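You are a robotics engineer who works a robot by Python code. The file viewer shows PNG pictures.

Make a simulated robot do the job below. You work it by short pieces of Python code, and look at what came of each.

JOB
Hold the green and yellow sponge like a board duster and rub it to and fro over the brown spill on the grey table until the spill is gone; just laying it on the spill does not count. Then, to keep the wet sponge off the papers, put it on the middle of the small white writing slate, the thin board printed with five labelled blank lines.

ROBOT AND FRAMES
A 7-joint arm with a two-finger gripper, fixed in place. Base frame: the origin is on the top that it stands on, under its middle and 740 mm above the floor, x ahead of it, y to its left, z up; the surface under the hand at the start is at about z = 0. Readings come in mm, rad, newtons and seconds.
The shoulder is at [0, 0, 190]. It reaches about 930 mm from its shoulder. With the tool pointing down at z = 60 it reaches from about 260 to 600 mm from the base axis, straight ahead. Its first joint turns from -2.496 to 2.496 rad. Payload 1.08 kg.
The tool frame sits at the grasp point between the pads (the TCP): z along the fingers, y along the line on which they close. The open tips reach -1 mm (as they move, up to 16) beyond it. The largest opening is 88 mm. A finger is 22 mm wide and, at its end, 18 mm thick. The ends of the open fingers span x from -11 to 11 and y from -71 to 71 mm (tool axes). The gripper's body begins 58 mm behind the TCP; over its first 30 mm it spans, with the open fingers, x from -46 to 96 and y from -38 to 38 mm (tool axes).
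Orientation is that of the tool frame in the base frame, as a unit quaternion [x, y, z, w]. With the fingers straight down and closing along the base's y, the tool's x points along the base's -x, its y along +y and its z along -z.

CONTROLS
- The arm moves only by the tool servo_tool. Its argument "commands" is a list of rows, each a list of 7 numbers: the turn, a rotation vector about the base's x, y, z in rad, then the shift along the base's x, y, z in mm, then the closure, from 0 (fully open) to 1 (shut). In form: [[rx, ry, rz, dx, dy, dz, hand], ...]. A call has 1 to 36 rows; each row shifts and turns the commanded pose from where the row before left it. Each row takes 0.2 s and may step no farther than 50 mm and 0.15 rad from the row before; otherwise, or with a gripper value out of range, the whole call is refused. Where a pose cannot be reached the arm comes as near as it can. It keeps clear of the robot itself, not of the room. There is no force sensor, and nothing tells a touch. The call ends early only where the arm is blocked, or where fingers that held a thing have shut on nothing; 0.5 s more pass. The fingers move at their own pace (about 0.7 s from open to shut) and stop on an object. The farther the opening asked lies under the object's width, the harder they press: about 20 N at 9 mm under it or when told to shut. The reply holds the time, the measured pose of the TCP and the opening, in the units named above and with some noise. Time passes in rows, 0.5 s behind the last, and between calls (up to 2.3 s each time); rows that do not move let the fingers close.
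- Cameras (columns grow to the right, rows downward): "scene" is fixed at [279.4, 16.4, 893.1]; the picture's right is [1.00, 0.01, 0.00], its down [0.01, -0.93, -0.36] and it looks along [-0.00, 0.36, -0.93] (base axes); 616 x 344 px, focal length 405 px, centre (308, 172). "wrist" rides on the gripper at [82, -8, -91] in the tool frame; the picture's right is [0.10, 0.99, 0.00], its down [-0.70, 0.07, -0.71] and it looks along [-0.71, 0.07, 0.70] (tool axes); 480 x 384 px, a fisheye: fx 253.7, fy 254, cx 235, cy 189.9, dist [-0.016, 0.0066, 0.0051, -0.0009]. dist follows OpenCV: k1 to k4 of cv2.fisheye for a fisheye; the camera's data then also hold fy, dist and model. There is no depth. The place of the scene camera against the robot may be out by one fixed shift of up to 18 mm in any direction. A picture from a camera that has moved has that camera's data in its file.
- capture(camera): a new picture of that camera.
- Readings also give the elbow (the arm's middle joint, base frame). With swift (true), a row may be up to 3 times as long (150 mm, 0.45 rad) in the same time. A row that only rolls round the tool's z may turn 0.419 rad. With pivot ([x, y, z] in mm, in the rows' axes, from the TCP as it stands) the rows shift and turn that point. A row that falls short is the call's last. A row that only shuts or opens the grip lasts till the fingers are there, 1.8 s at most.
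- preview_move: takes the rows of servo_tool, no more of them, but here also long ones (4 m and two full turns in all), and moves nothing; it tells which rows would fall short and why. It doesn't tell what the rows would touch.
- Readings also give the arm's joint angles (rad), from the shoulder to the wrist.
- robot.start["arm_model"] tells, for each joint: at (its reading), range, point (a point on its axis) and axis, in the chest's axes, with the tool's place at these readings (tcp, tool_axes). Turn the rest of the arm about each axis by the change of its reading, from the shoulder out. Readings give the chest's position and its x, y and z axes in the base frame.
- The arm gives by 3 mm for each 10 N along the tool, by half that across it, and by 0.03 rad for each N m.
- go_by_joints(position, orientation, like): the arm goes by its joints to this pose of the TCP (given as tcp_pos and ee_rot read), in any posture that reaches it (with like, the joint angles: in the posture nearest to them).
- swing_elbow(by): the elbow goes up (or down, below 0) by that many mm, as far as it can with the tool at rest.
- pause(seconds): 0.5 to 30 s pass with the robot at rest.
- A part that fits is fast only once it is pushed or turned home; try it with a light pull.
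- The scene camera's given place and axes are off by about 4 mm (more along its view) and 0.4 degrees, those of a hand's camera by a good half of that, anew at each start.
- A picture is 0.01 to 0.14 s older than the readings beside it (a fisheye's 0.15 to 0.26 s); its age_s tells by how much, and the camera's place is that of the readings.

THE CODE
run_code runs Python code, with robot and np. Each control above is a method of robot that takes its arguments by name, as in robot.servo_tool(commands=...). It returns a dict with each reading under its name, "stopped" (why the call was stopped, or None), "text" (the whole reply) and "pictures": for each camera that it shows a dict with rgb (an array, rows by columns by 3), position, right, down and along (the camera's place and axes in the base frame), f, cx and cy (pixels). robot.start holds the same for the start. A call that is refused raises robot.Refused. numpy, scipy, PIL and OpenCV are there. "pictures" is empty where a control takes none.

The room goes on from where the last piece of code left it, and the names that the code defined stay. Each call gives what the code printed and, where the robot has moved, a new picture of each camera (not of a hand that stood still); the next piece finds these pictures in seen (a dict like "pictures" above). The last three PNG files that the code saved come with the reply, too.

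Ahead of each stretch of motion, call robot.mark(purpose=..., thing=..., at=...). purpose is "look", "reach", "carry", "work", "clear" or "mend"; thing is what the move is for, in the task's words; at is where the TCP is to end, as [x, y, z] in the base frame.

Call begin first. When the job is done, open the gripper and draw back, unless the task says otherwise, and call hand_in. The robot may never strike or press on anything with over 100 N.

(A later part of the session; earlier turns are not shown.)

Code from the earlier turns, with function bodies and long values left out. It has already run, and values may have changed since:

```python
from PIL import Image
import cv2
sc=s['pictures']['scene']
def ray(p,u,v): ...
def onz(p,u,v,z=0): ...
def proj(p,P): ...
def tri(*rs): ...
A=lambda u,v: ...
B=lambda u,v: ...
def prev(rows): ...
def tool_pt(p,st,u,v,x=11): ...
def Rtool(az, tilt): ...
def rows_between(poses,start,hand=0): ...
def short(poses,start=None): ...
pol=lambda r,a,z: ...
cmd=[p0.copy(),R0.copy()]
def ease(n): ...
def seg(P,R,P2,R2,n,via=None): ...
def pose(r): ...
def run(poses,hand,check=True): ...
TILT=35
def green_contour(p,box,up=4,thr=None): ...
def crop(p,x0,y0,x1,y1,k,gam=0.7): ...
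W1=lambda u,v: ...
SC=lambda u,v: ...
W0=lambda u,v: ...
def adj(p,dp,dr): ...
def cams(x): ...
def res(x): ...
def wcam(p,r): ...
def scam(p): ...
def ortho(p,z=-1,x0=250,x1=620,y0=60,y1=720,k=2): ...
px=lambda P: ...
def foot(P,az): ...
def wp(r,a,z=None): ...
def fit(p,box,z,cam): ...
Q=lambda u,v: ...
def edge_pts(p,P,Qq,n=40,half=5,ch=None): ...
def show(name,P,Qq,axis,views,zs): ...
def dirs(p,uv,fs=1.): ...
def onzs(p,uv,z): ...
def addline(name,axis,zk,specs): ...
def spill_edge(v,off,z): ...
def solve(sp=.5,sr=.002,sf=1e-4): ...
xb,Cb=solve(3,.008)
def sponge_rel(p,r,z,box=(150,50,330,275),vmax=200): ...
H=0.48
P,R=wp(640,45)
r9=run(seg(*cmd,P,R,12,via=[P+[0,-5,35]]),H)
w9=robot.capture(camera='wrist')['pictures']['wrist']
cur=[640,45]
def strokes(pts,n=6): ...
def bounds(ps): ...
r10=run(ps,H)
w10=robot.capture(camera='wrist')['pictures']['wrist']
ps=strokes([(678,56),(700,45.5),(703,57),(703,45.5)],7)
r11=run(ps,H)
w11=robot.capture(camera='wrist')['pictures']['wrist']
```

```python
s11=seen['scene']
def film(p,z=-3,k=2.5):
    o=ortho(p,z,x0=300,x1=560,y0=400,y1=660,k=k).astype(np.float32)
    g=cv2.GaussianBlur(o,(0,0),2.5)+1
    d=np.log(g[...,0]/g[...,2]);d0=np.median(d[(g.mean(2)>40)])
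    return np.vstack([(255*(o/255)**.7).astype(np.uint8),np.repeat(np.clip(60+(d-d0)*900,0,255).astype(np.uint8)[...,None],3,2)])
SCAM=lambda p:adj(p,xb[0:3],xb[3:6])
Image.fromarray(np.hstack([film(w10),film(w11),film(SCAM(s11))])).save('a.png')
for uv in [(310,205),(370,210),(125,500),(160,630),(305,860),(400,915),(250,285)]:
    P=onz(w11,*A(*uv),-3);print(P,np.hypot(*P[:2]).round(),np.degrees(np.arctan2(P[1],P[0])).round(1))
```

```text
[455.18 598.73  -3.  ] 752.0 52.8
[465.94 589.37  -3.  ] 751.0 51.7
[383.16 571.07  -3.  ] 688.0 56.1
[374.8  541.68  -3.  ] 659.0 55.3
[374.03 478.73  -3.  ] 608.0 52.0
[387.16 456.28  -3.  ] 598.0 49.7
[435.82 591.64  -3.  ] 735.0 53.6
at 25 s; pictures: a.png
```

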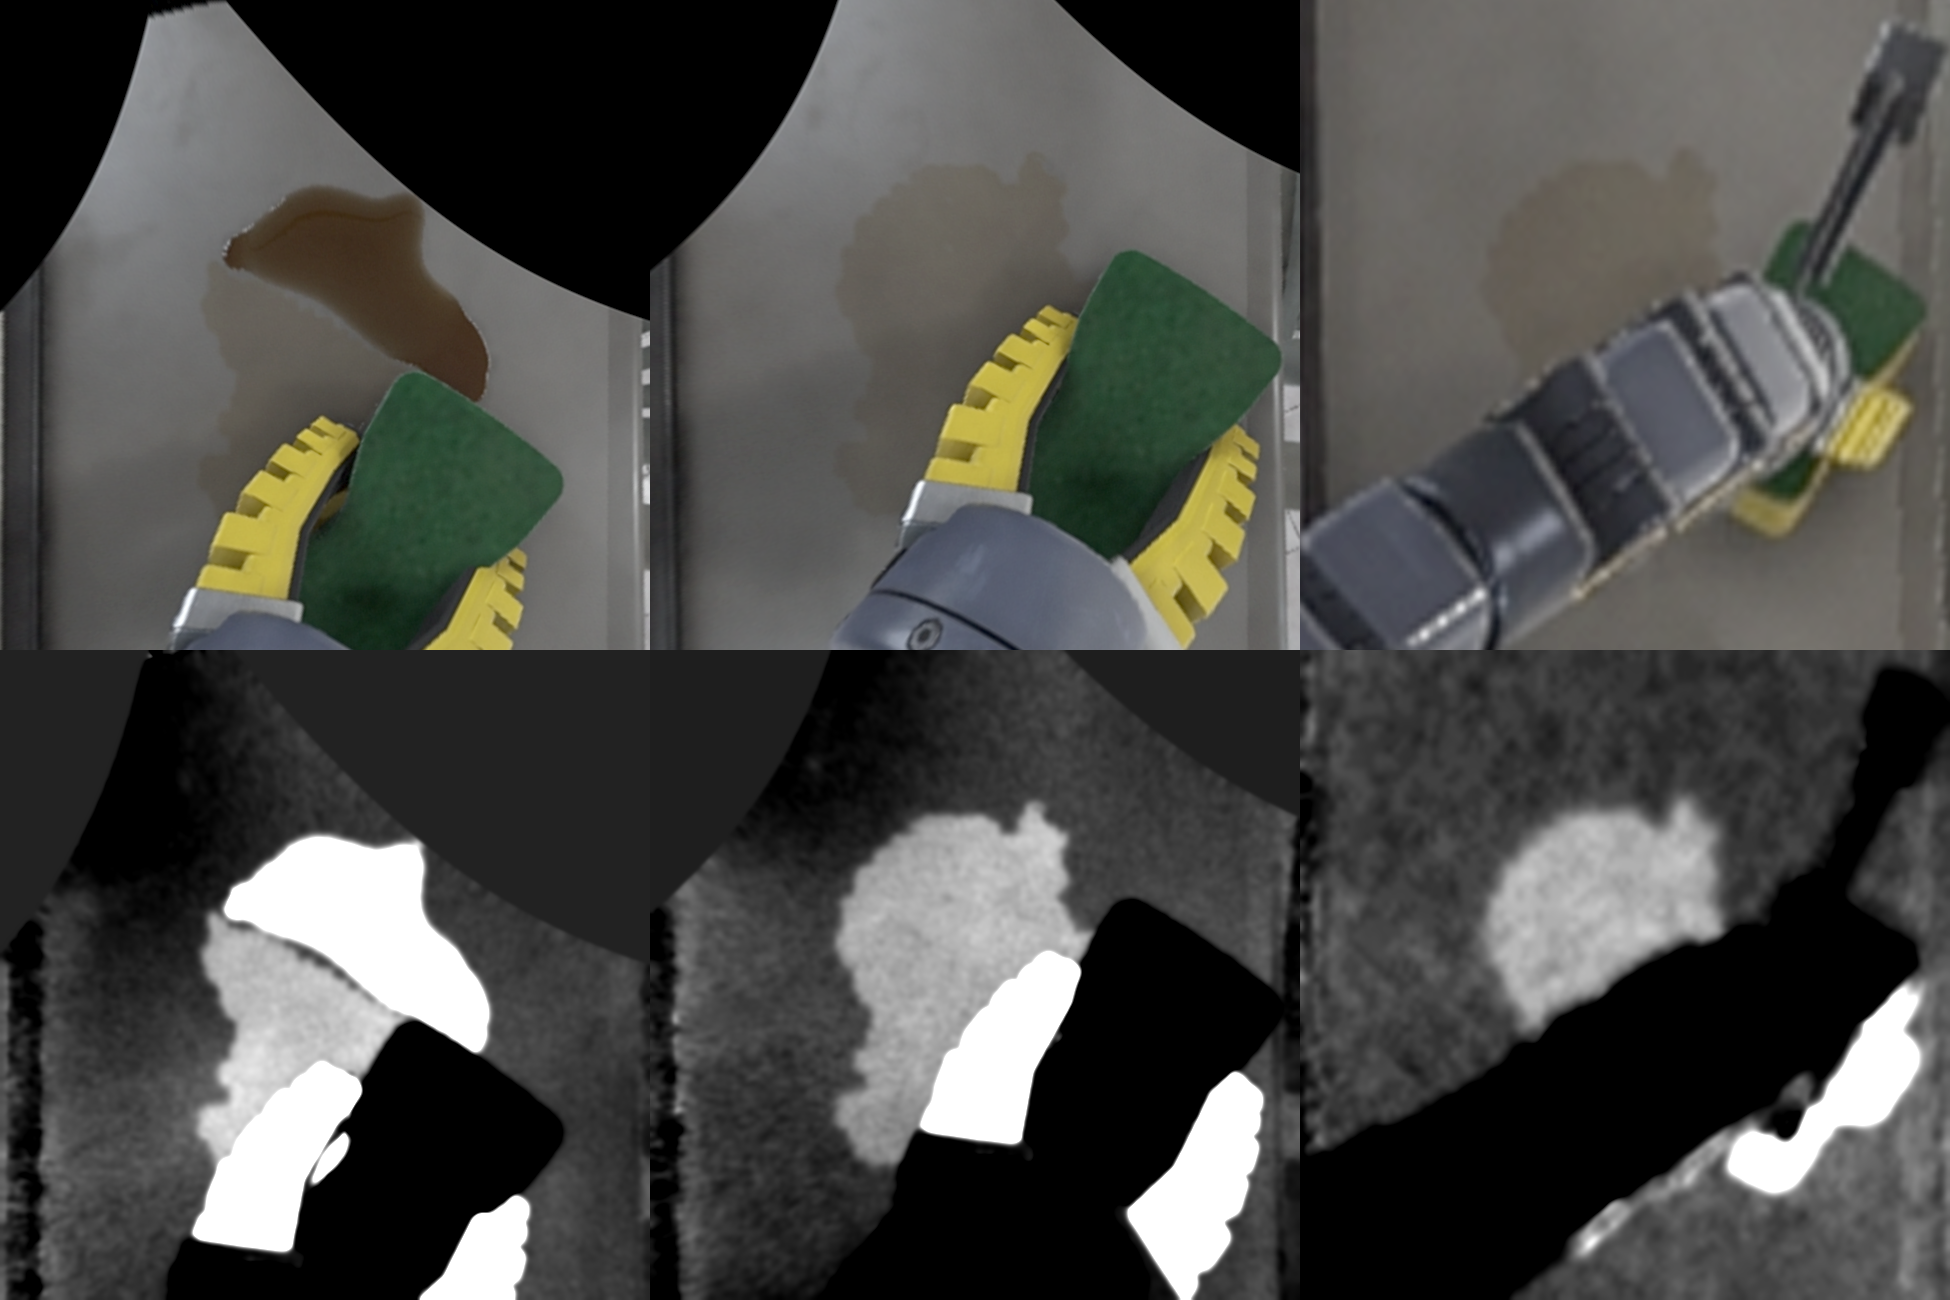

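```python
ZW=14.8
print(short([wp(r,52) for r in range(700,716,2)],cmd)[1])
ps=strokes([(707,56.5),(707,46.5),(707,56.5),(695,45.5)],6);print(bounds(ps))
robot.mark(purpose='work',thing='brown spill',at=ps[-1][0].tolist())
r12=run(ps,H)
w12=robot.capture(camera='wrist')['pictures']['wrist'];s12=robot.capture(camera='scene')['pictures']['scene']
Image.fromarray(np.hstack([film(w11),film(w12),film(SCAM(s12))])).save('a.png')
```

```text
would fall short: row 7, 8 (row 7: joint 2 at its end (1 is at the shoulder); short by 4.0 mm and 0.0 rad; no clear posture reaches the last pose from here; it does with the tool turned by [0.227, 0.052, 0.105] rad about the base axes)
(array([340.76, 434.69]), array([537.  , 640.61]))
max step 33.87307470087419 0.0479965544298442
every row is in reach
clock: 30.2
tcp_pos: [484.7, 495.1, 16.1]
ee_rot: [0.84, 0.451, 0.265, -0.143]
gripper_width: 49.5
joint angles: [-0.822, 0.572, 0.049, 0.066, 0.297, 0.194, 2.688]
elbow: [295.7, 282.2, 272.9]
joints allow a turn about the tool's z of: [0.349, -5.934]
chest position: [-0.7, -1.0, 275.1]
chest axes: [[1.0, 0.0, 0.0], [0.0, 1.0, 0.0], [0.0, 0.0, 1.0]]
err [-2.43 -0.61  1.3 ] [ 0.08  0.03 -0.02]
at 30 s; pictures: scene, wrist, a.png
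```

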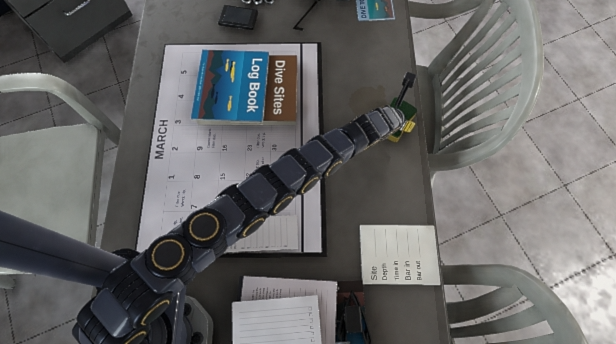

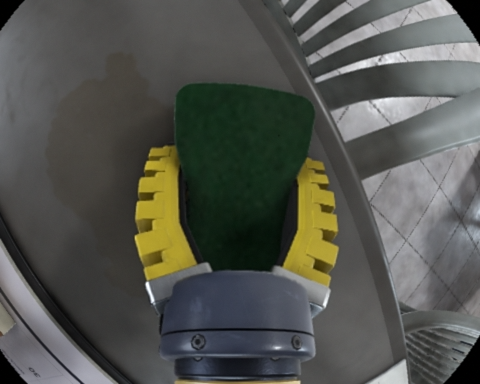

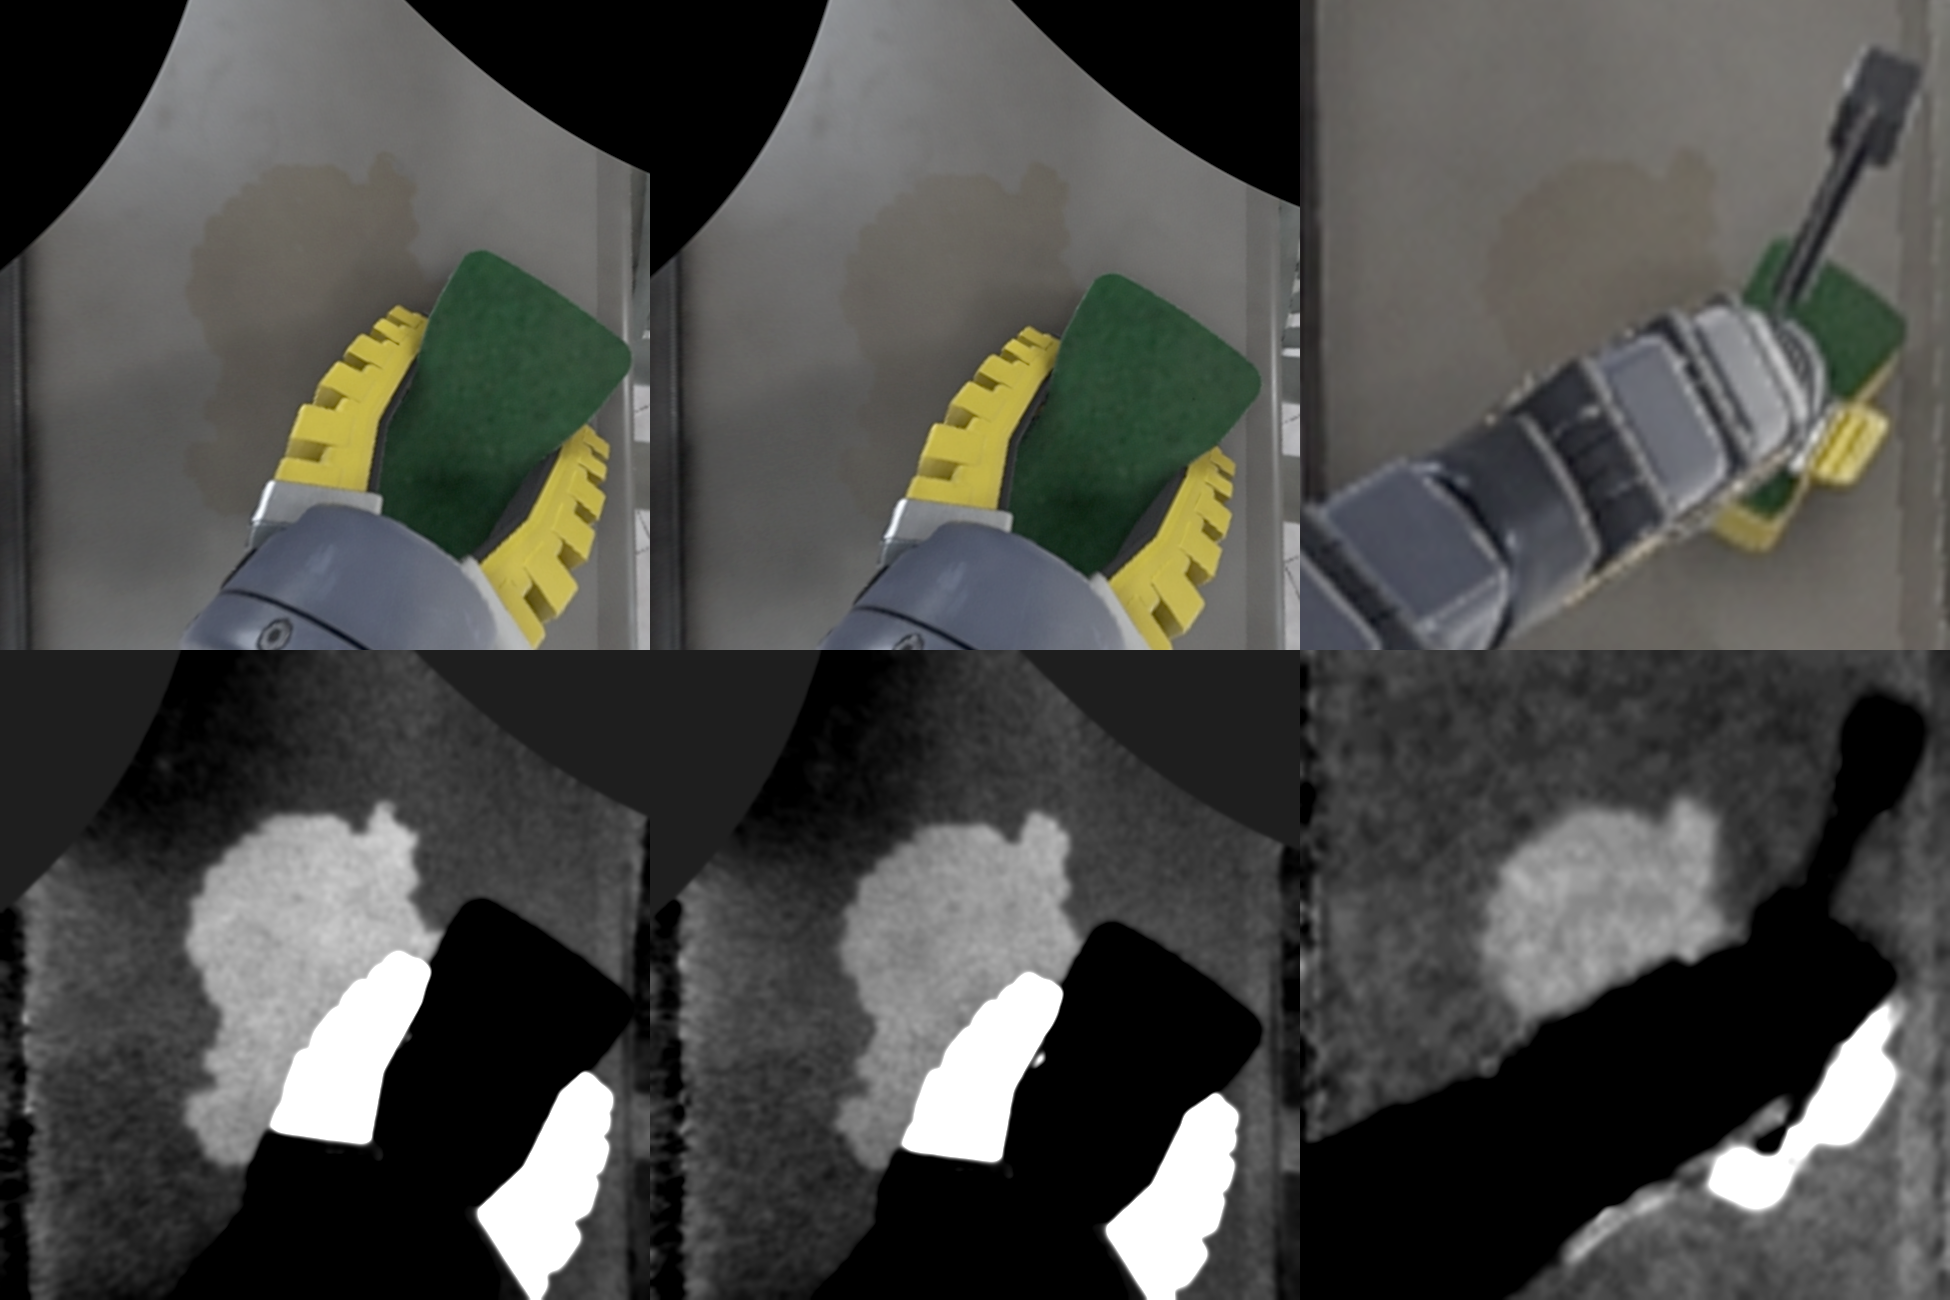

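```python
def strength(p):
    def at(P):
        g=np.mgrid[-7:8,-7:8].reshape(2,-1).T;uv=proj(p,np.c_[g+P,np.full(len(g),-3)])
        c=p['rgb'][np.round(uv[:,1]).astype(int),np.round(uv[:,0]).astype(int)].astype(float).mean(0);return np.log(c[0]/c[2])
    return np.array([at([405,565])-at([365,572]),at([388,490])-at([358,495])])*100
r13=robot.pause(seconds=3)
w13=robot.capture(camera='wrist')['pictures']['wrist'];s13=robot.capture(camera='scene')['pictures']['scene']
for r,w in [(r10,w10),(r11,w11),(r12,w12),(r13,w13)]: print(r['clock'],strength(w))
Image.fromarray(np.hstack([film(w12),film(w13),film(SCAM(s13))])).save('a.png')
```

```text
18.8 [66.12 10.05]
24.9 [15.08  9.53]
30.2 [11.69  6.62]
33.2 [9.54 5.53]
at 33 s; pictures: scene, wrist, a.png
```

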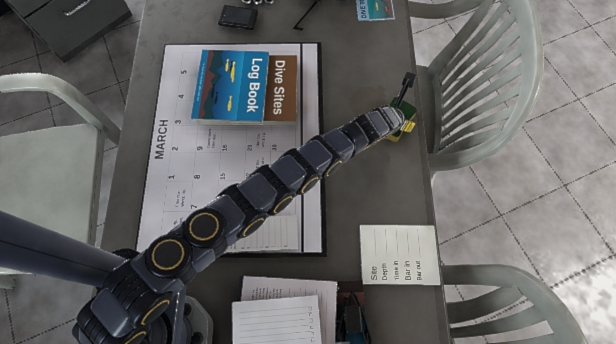

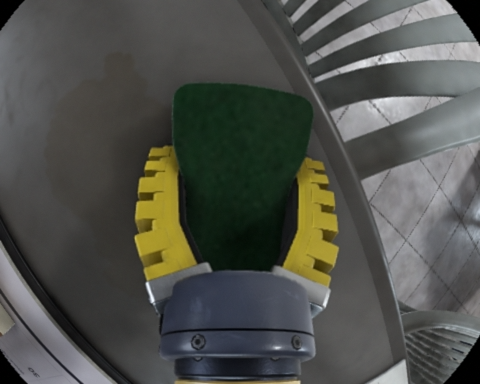

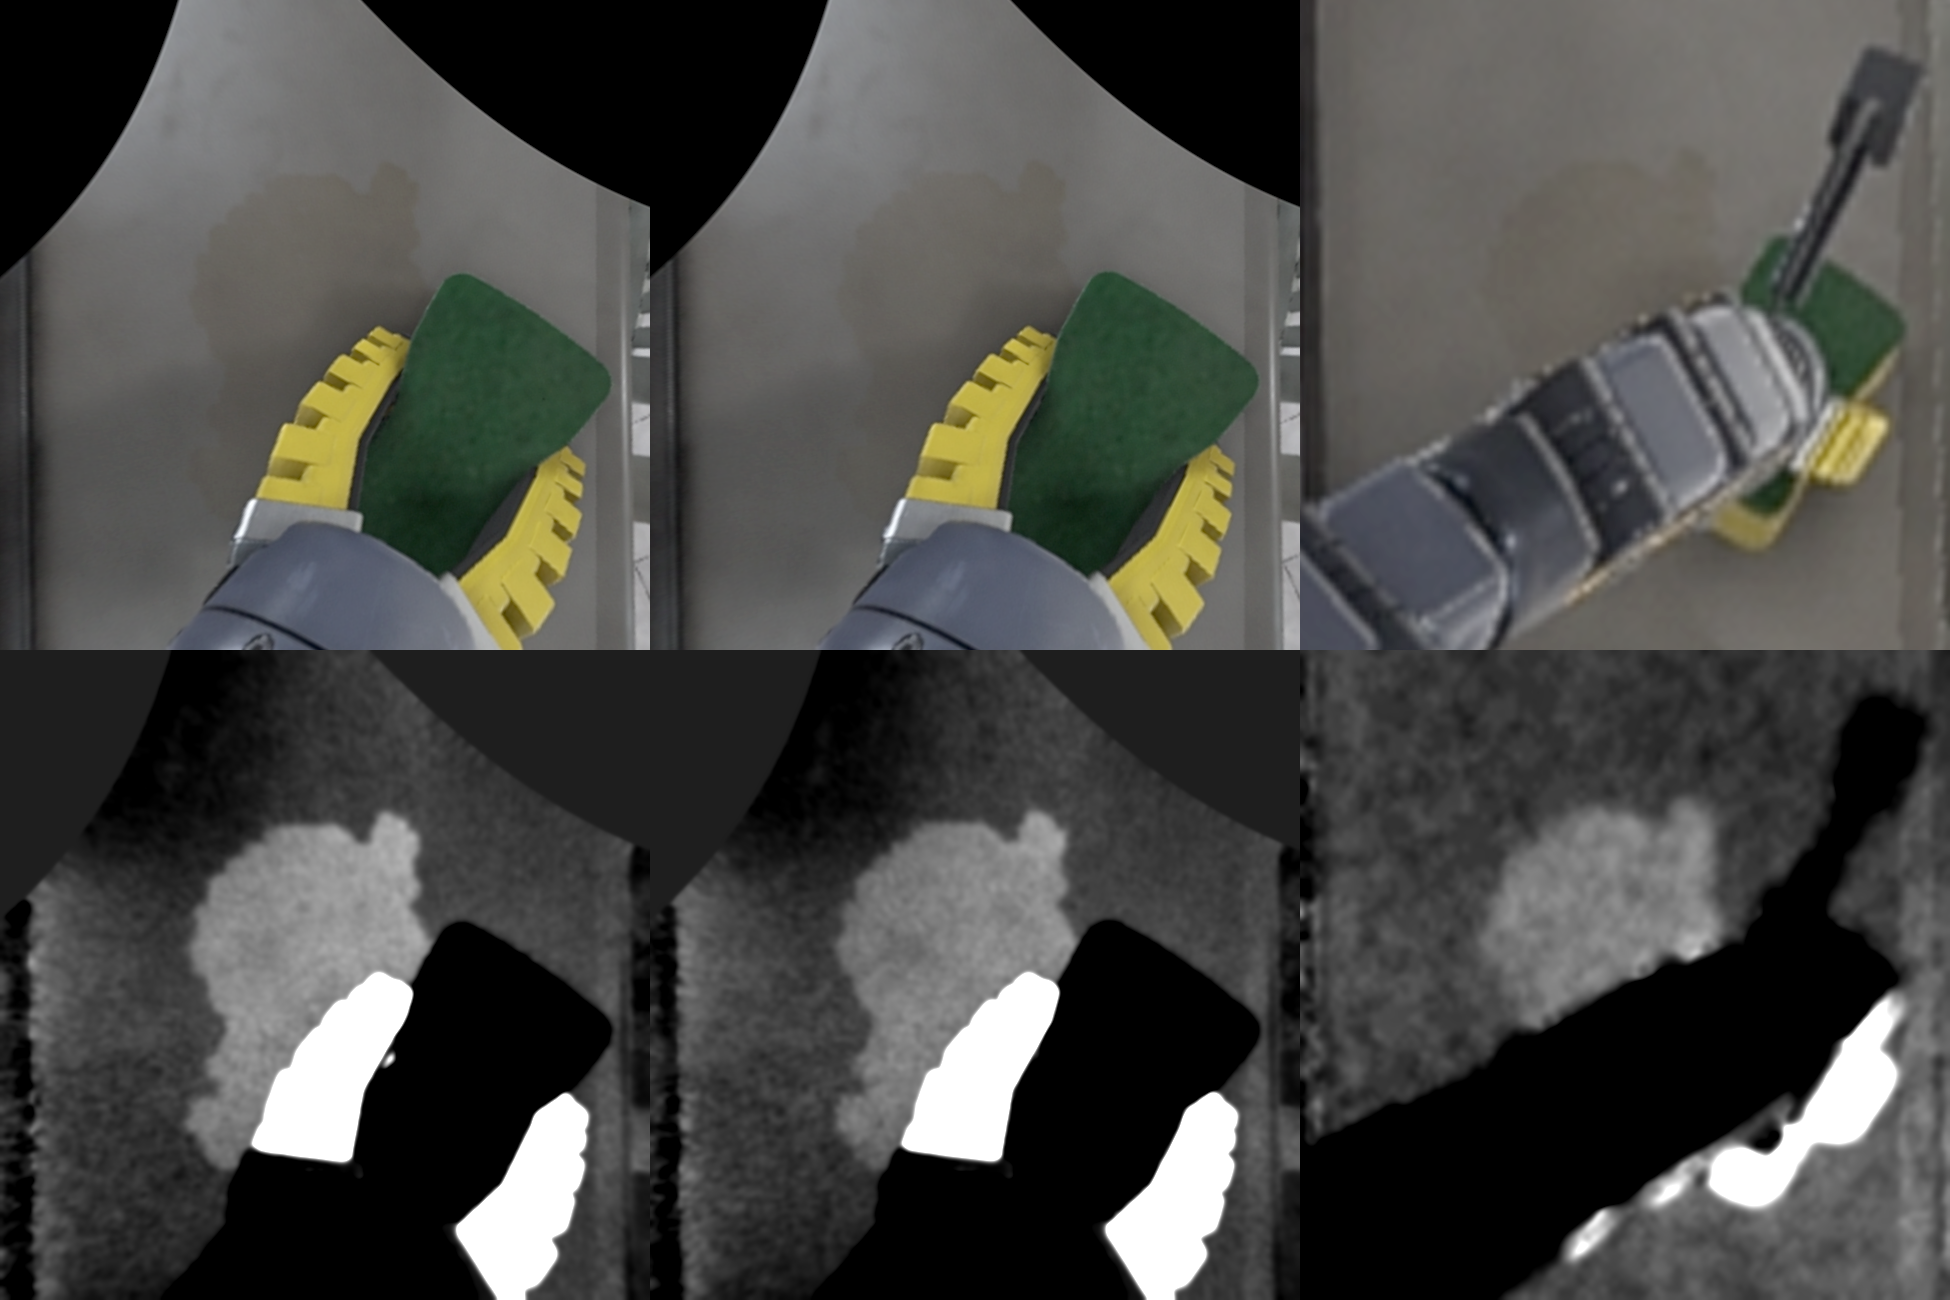

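```python
Rp=Rtool(90,TILT)
Pp=np.array([470,175.5,20.5]);Pa=Pp+[0,0,24]
print(short([(Pa,Rp),(Pp,Rp),(Pp+[0,-30,110],Rp)],cmd)[1])
robot.mark(purpose='carry',thing='green and yellow sponge',at=Pa.tolist())
r14=run(seg(*cmd,Pa,Rp,16,via=[cmd[0]+[-3,-8,65],Pa+[0,15,35]]),H)
w14=robot.capture(camera='wrist')['pictures']['wrist'];s14=robot.capture(camera='scene')['pictures']['scene']
print(sponge_rel(w14,r14,r14['tcp_pos'][2]+9.2,vmax=135))
Image.fromarray(np.hstack([film(SCAM(sc)),film(SCAM(s14))])).save('a.png')
Image.fromarray(crop(w14,0,0,480,384,3,0.8)).save('b.png')
```

```text
every row is in reach
max step 44.80056552132574 0.05703322167078672
every row is in reach
clock: 36.6
tcp_pos: [467.2, 175.1, 44.0]
ee_rot: [0.675, 0.675, 0.212, -0.211]
gripper_width: 49.2
joint angles: [0.468, 0.405, -0.464, 0.272, 1.264, 0.29, 1.084]
elbow: [350.7, 27.9, 364.8]
joints allow a turn about the tool's z of: [2.094, -4.363]
chest position: [-0.7, -1.0, 275.1]
chest axes: [[1.0, 0.0, 0.0], [0.0, 1.0, 0.0], [0.0, 0.0, 1.0]]
err [-2.8 -0.4 -0.5] [-0.2  -0.08 -0.02]
[ 41.84 -30.09  30.91  61.  ]
at 37 s; pictures: scene, wrist, a.png, b.png
```

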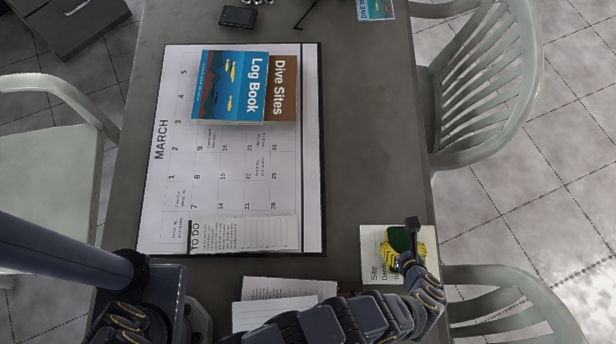

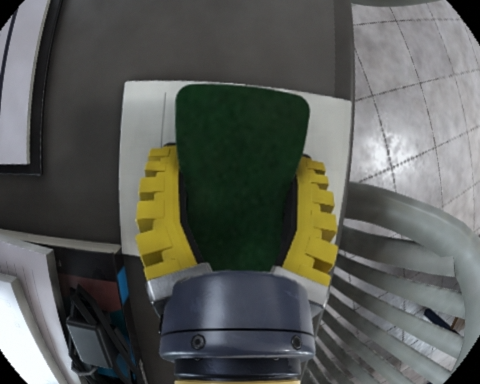

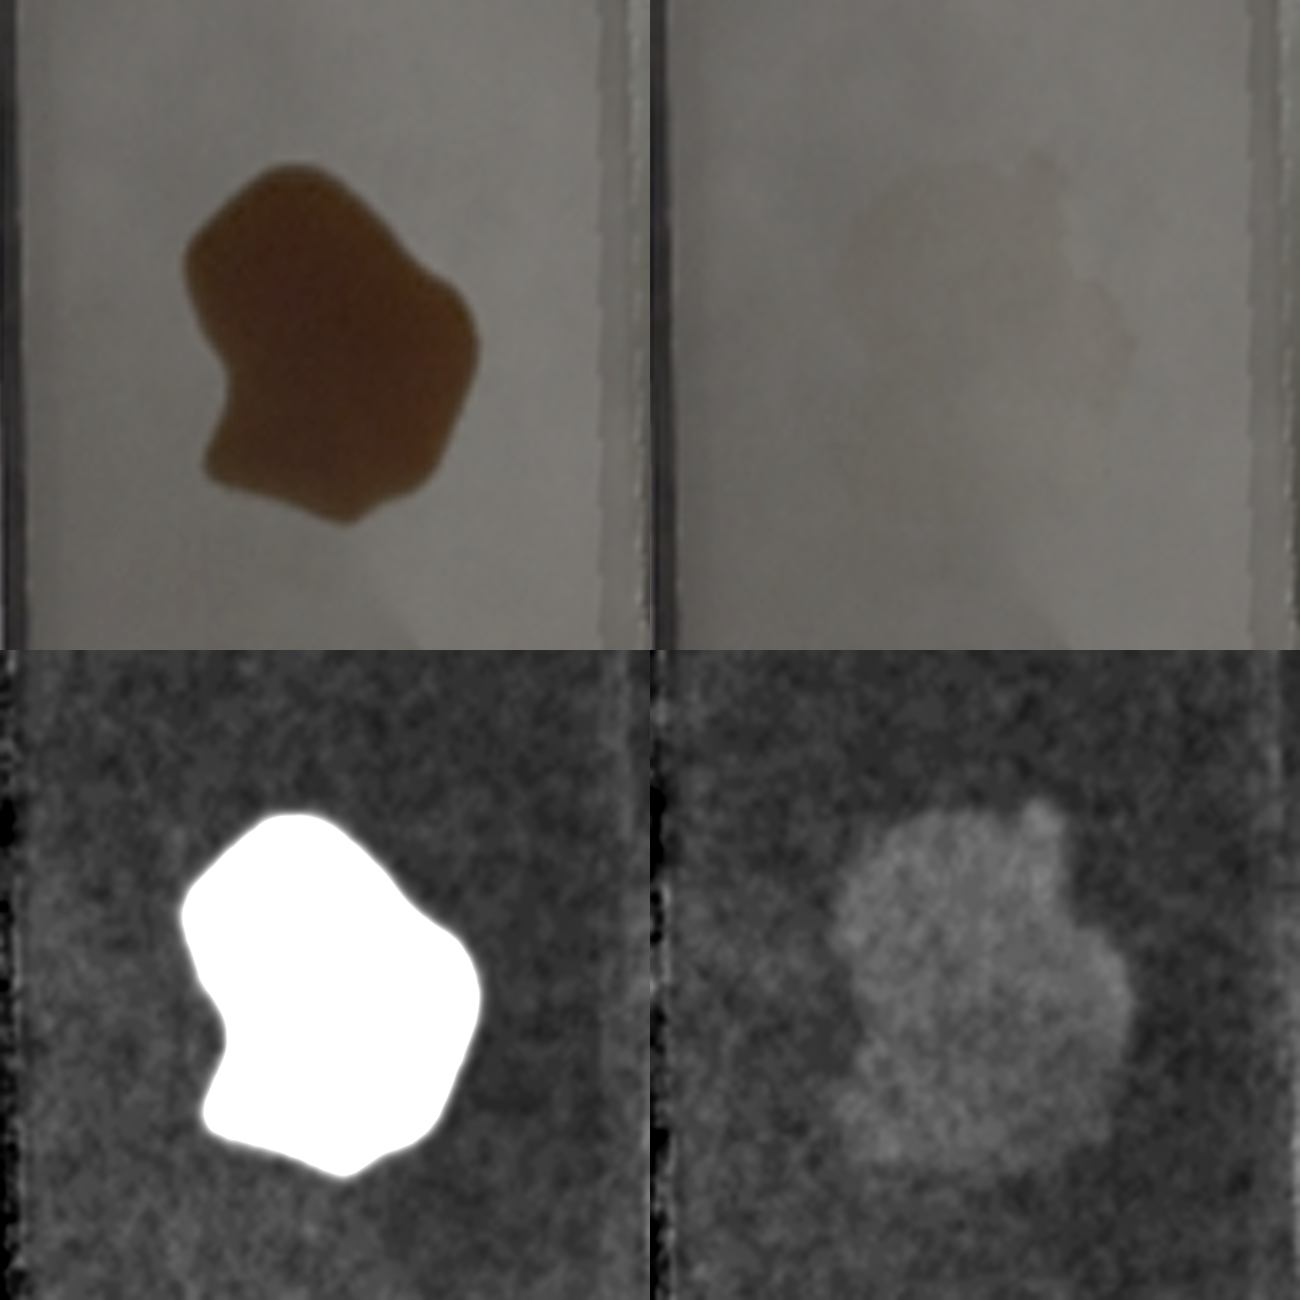

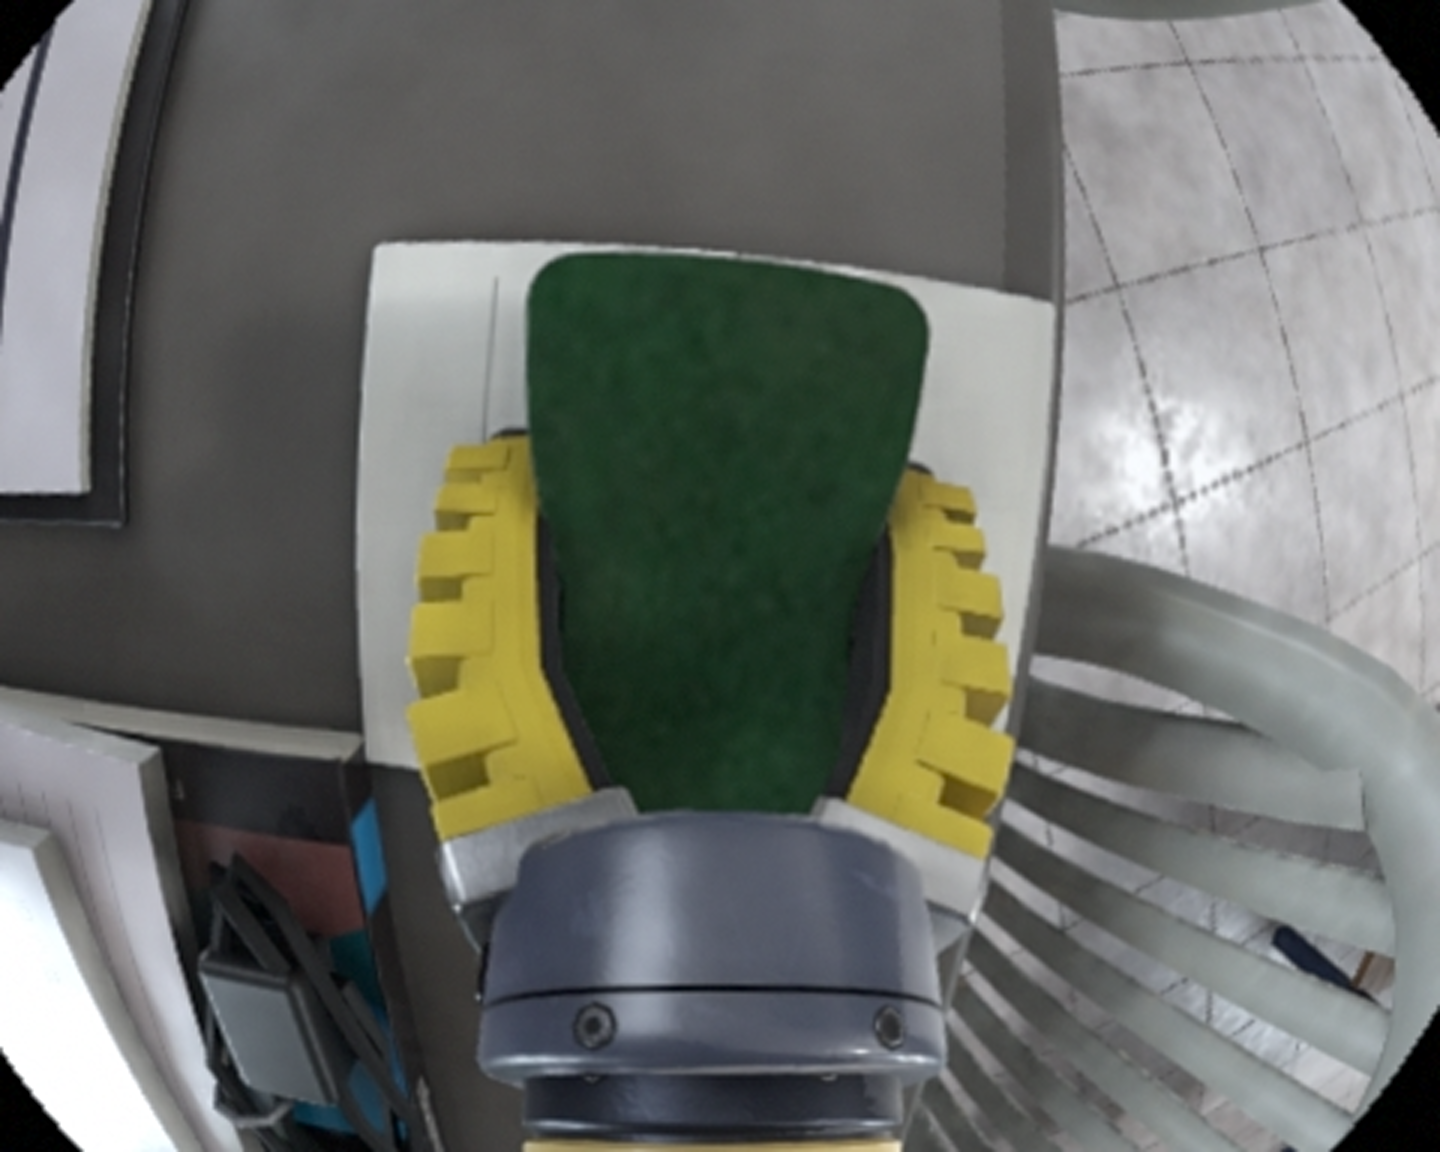

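```python
c1,c2,c4=[onz(w14,*A(*uv),0) for uv in [(374,243),(1054,303),(367,762)]]
mid=(c2+c4)/2;print(c1,c2,c4,mid)
spc=np.array(r14['tcp_pos'][:2])+[0.4,41.8-47.5]
d=mid[:2]-spc;print('shift',d)
assert np.abs(d).max()<8
Pp=np.r_[Pa[:2]+d,20.5]
robot.mark(purpose='carry',thing='green and yellow sponge',at=Pp.tolist())
r15=run(seg(*cmd,Pp,Rp,5),H)
assert r15['stopped'] is None
Pc=Pp+[-10,-45,125]
robot.mark(purpose='clear',thing='green and yellow sponge',at=Pc.tolist())
r16=robot.servo_tool(commands=[[0,0,0,0,0,0,0]]);print(r16['gripper_width'],r16['stopped'])
r17=run(seg(*cmd,Pc,Rp,8,via=[Pp+[0,-8,65]]),0)
w17=robot.capture(camera='wrist')['pictures']['wrist'];s17=robot.capture(camera='scene')['pictures']['scene']
Image.fromarray(crop(w17,0,0,480,384,3,0.8)).save('b.png')
Image.fromarray(crop(s17,0,0,616,344,3,0.9)).save('a.png')
```

```text
[388.37 230.58   0.  ] [550.15 231.72   0.  ] [389.72 104.99   0.  ] [469.94 168.35   0.  ]
shift [ 2.34 -1.05]
max step 7.458483607833535 1.2161291274898187e-16
every row is in reach
clock: 37.9
tcp_pos: [472.6, 175.1, 21.1]
ee_rot: [0.675, 0.675, 0.212, -0.21]
gripper_width: 49.8
joint angles: [0.452, 0.438, -0.435, 0.26, 1.178, 0.272, 1.091]
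elbow: [360.0, 20.0, 341.1]
joints allow a turn about the tool's z of: [2.094, -4.538]
chest position: [-0.7, -1.0, 275.1]
chest axes: [[1.0, 0.0, 0.0], [0.0, 1.0, 0.0], [0.0, 0.0, 1.0]]
err [0.26 0.65 0.6 ] [-0.28 -0.15 -0.05]
87.9 None
max step 25.73091512283906 3.6344713383166026e-16
every row is in reach
clock: 40.9
tcp_pos: [460.6, 130.6, 145.0]
ee_rot: [0.675, 0.674, 0.214, -0.211]
gripper_width: 87.9
joint angles: [0.447, 0.284, -0.421, 0.332, 1.344, 0.379, 0.997]
elbow: [328.3, 21.4, 450.0]
joints allow a turn about the tool's z of: [1.92, -4.014]
chest position: [-0.7, -1.0, 275.1]
chest axes: [[1.0, 0.0, 0.0], [0.0, 1.0, 0.0], [0.0, 0.0, 1.0]]
err [-1.74  1.15 -0.5 ] [-0.03 -0.21 -0.15]
at 41 s; pictures: scene, wrist, b.png, a.png
```

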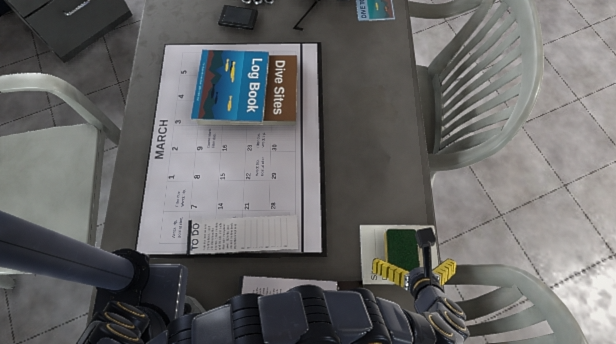

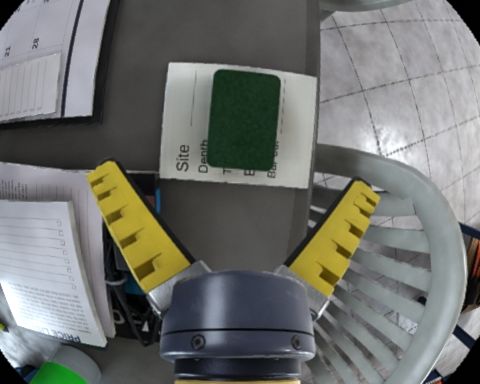

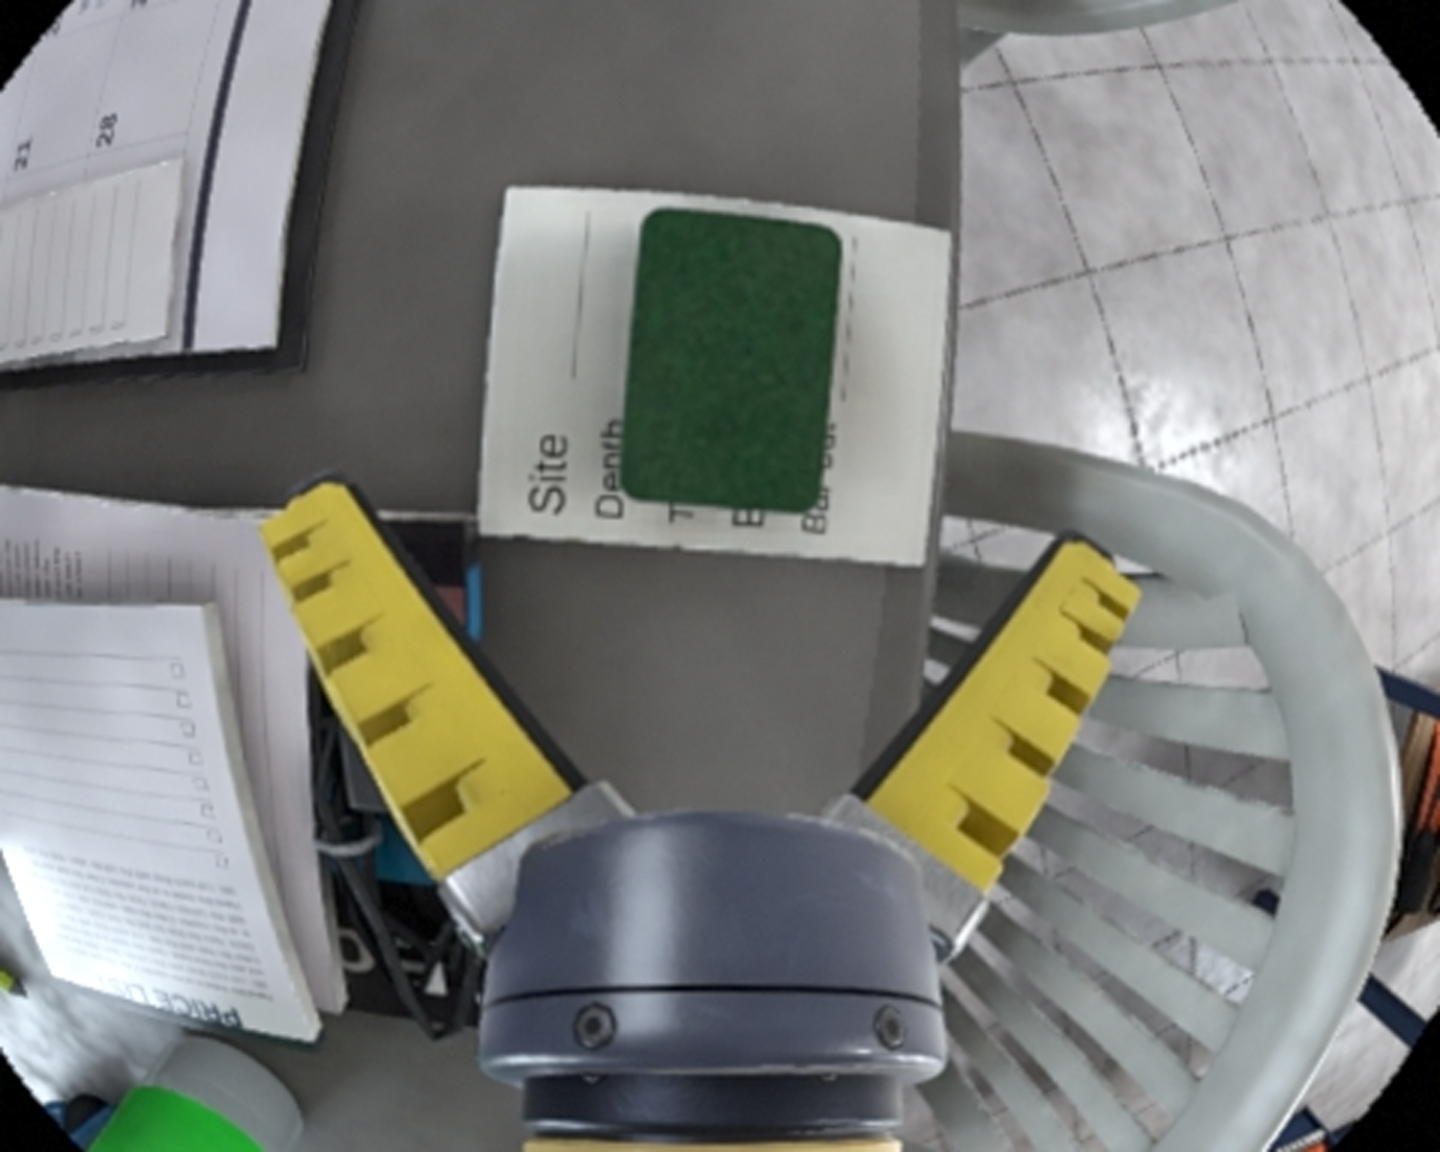

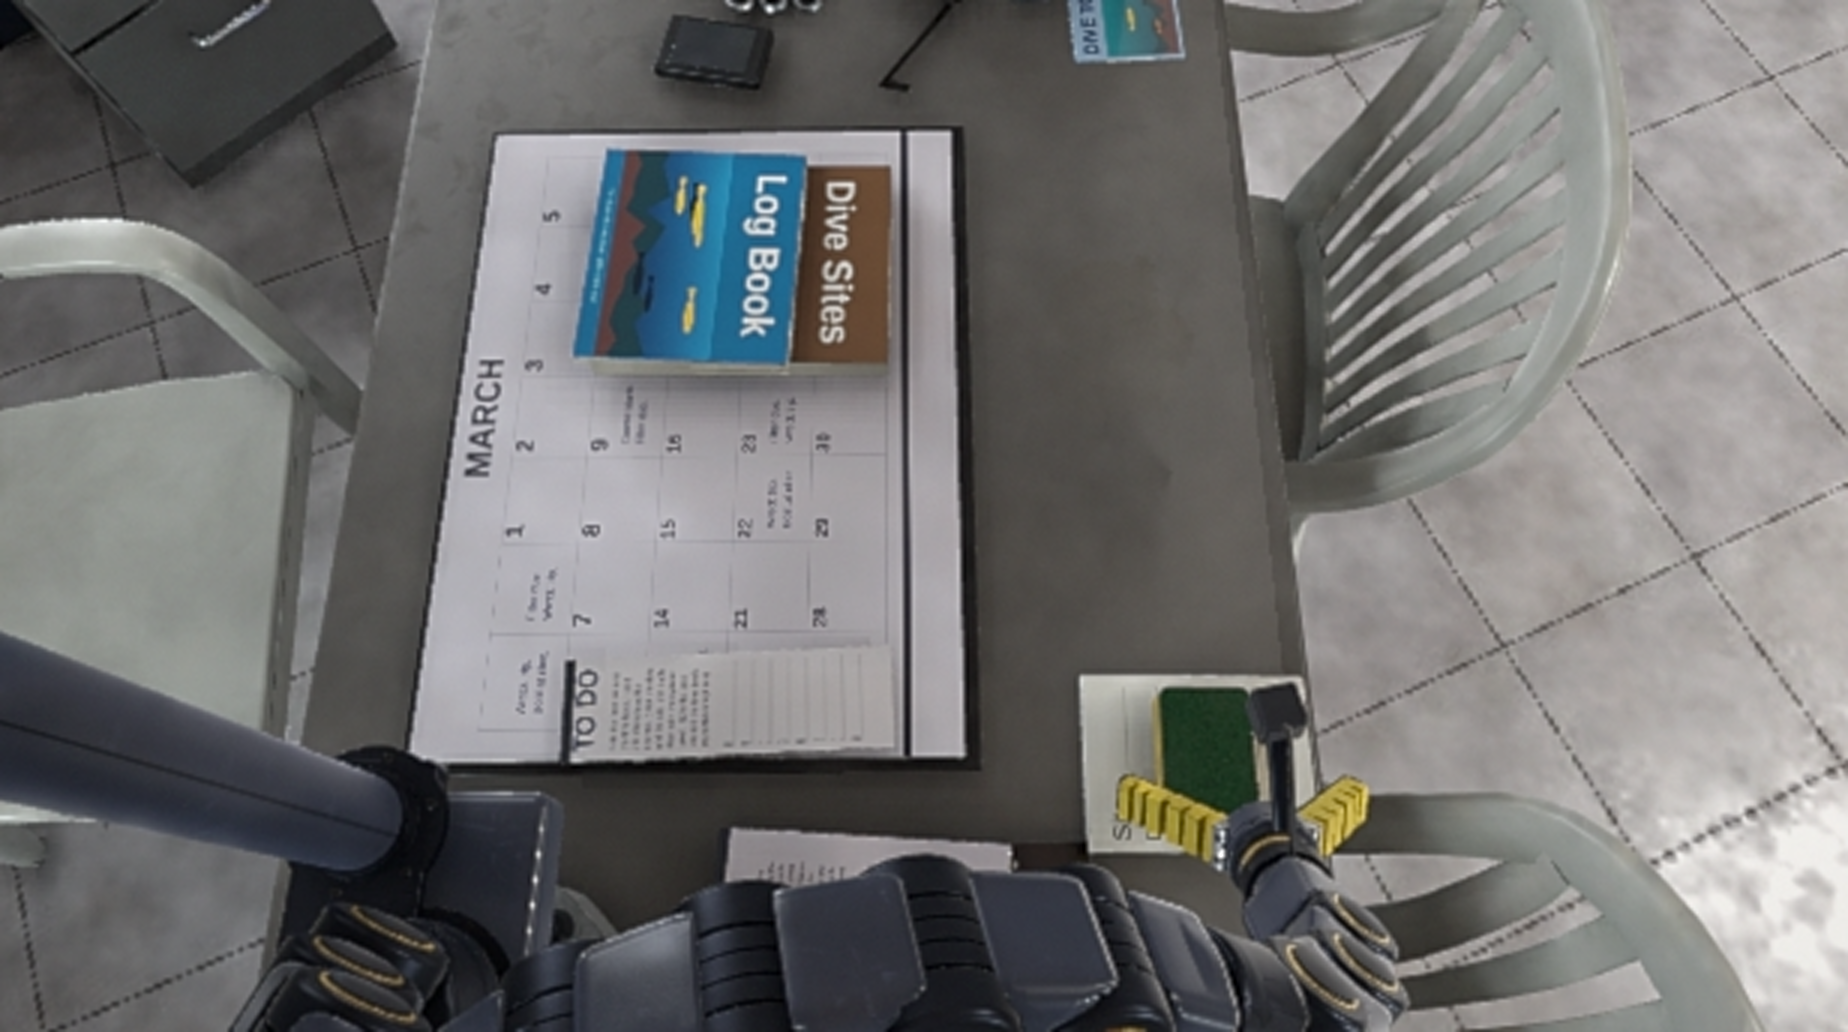

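```python
cs4=np.array([onz(w17,*A(*uv),0) for uv in [(507,187),(951,233),(923,566),(479,535)]])
f=fit(w17,(195,55,295,185),30,w17);print(cs4.mean(0),f,'offset',f[0]-cs4.mean(0)[:2])
Image.fromarray(np.hstack([film(SCAM(s14)),film(SCAM(s17))])).save('a.png')
```

```text
[470.57 168.14   0.  ] (array([471.48, 169.93]), array([94.44, 64.76]), 89.6) offset [0.91 1.79]
at 41 s; pictures: a.png
```

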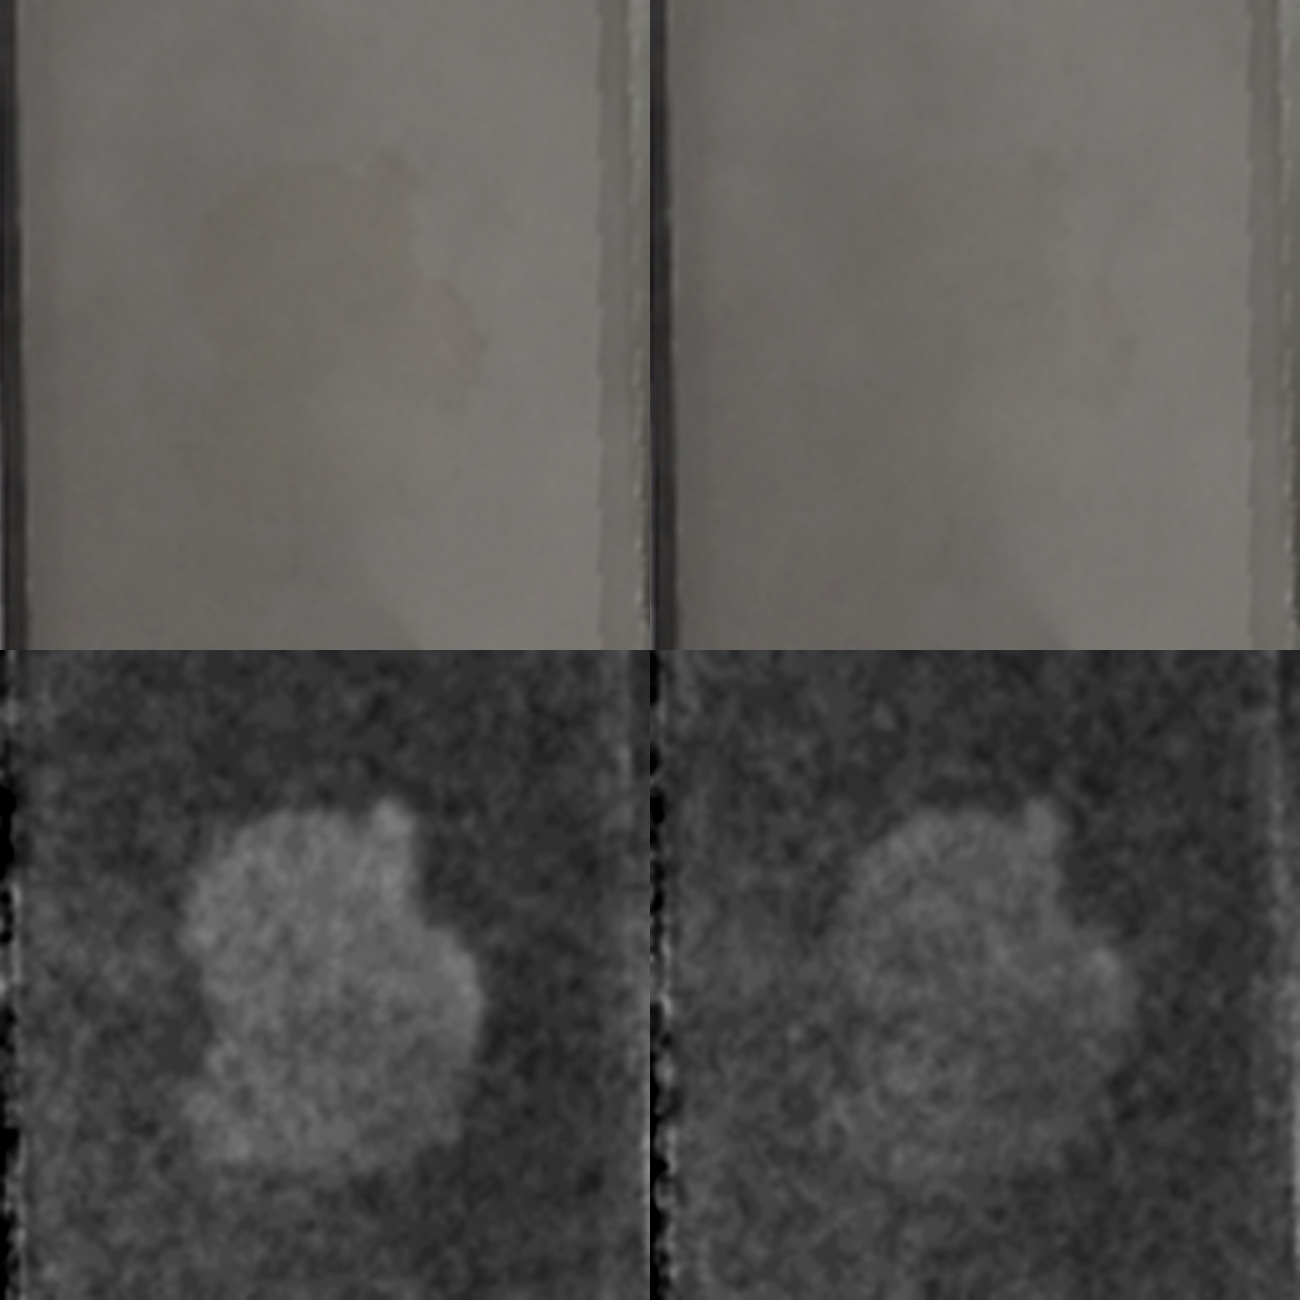

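Request:
hand_in()

```text
Handed in.
```

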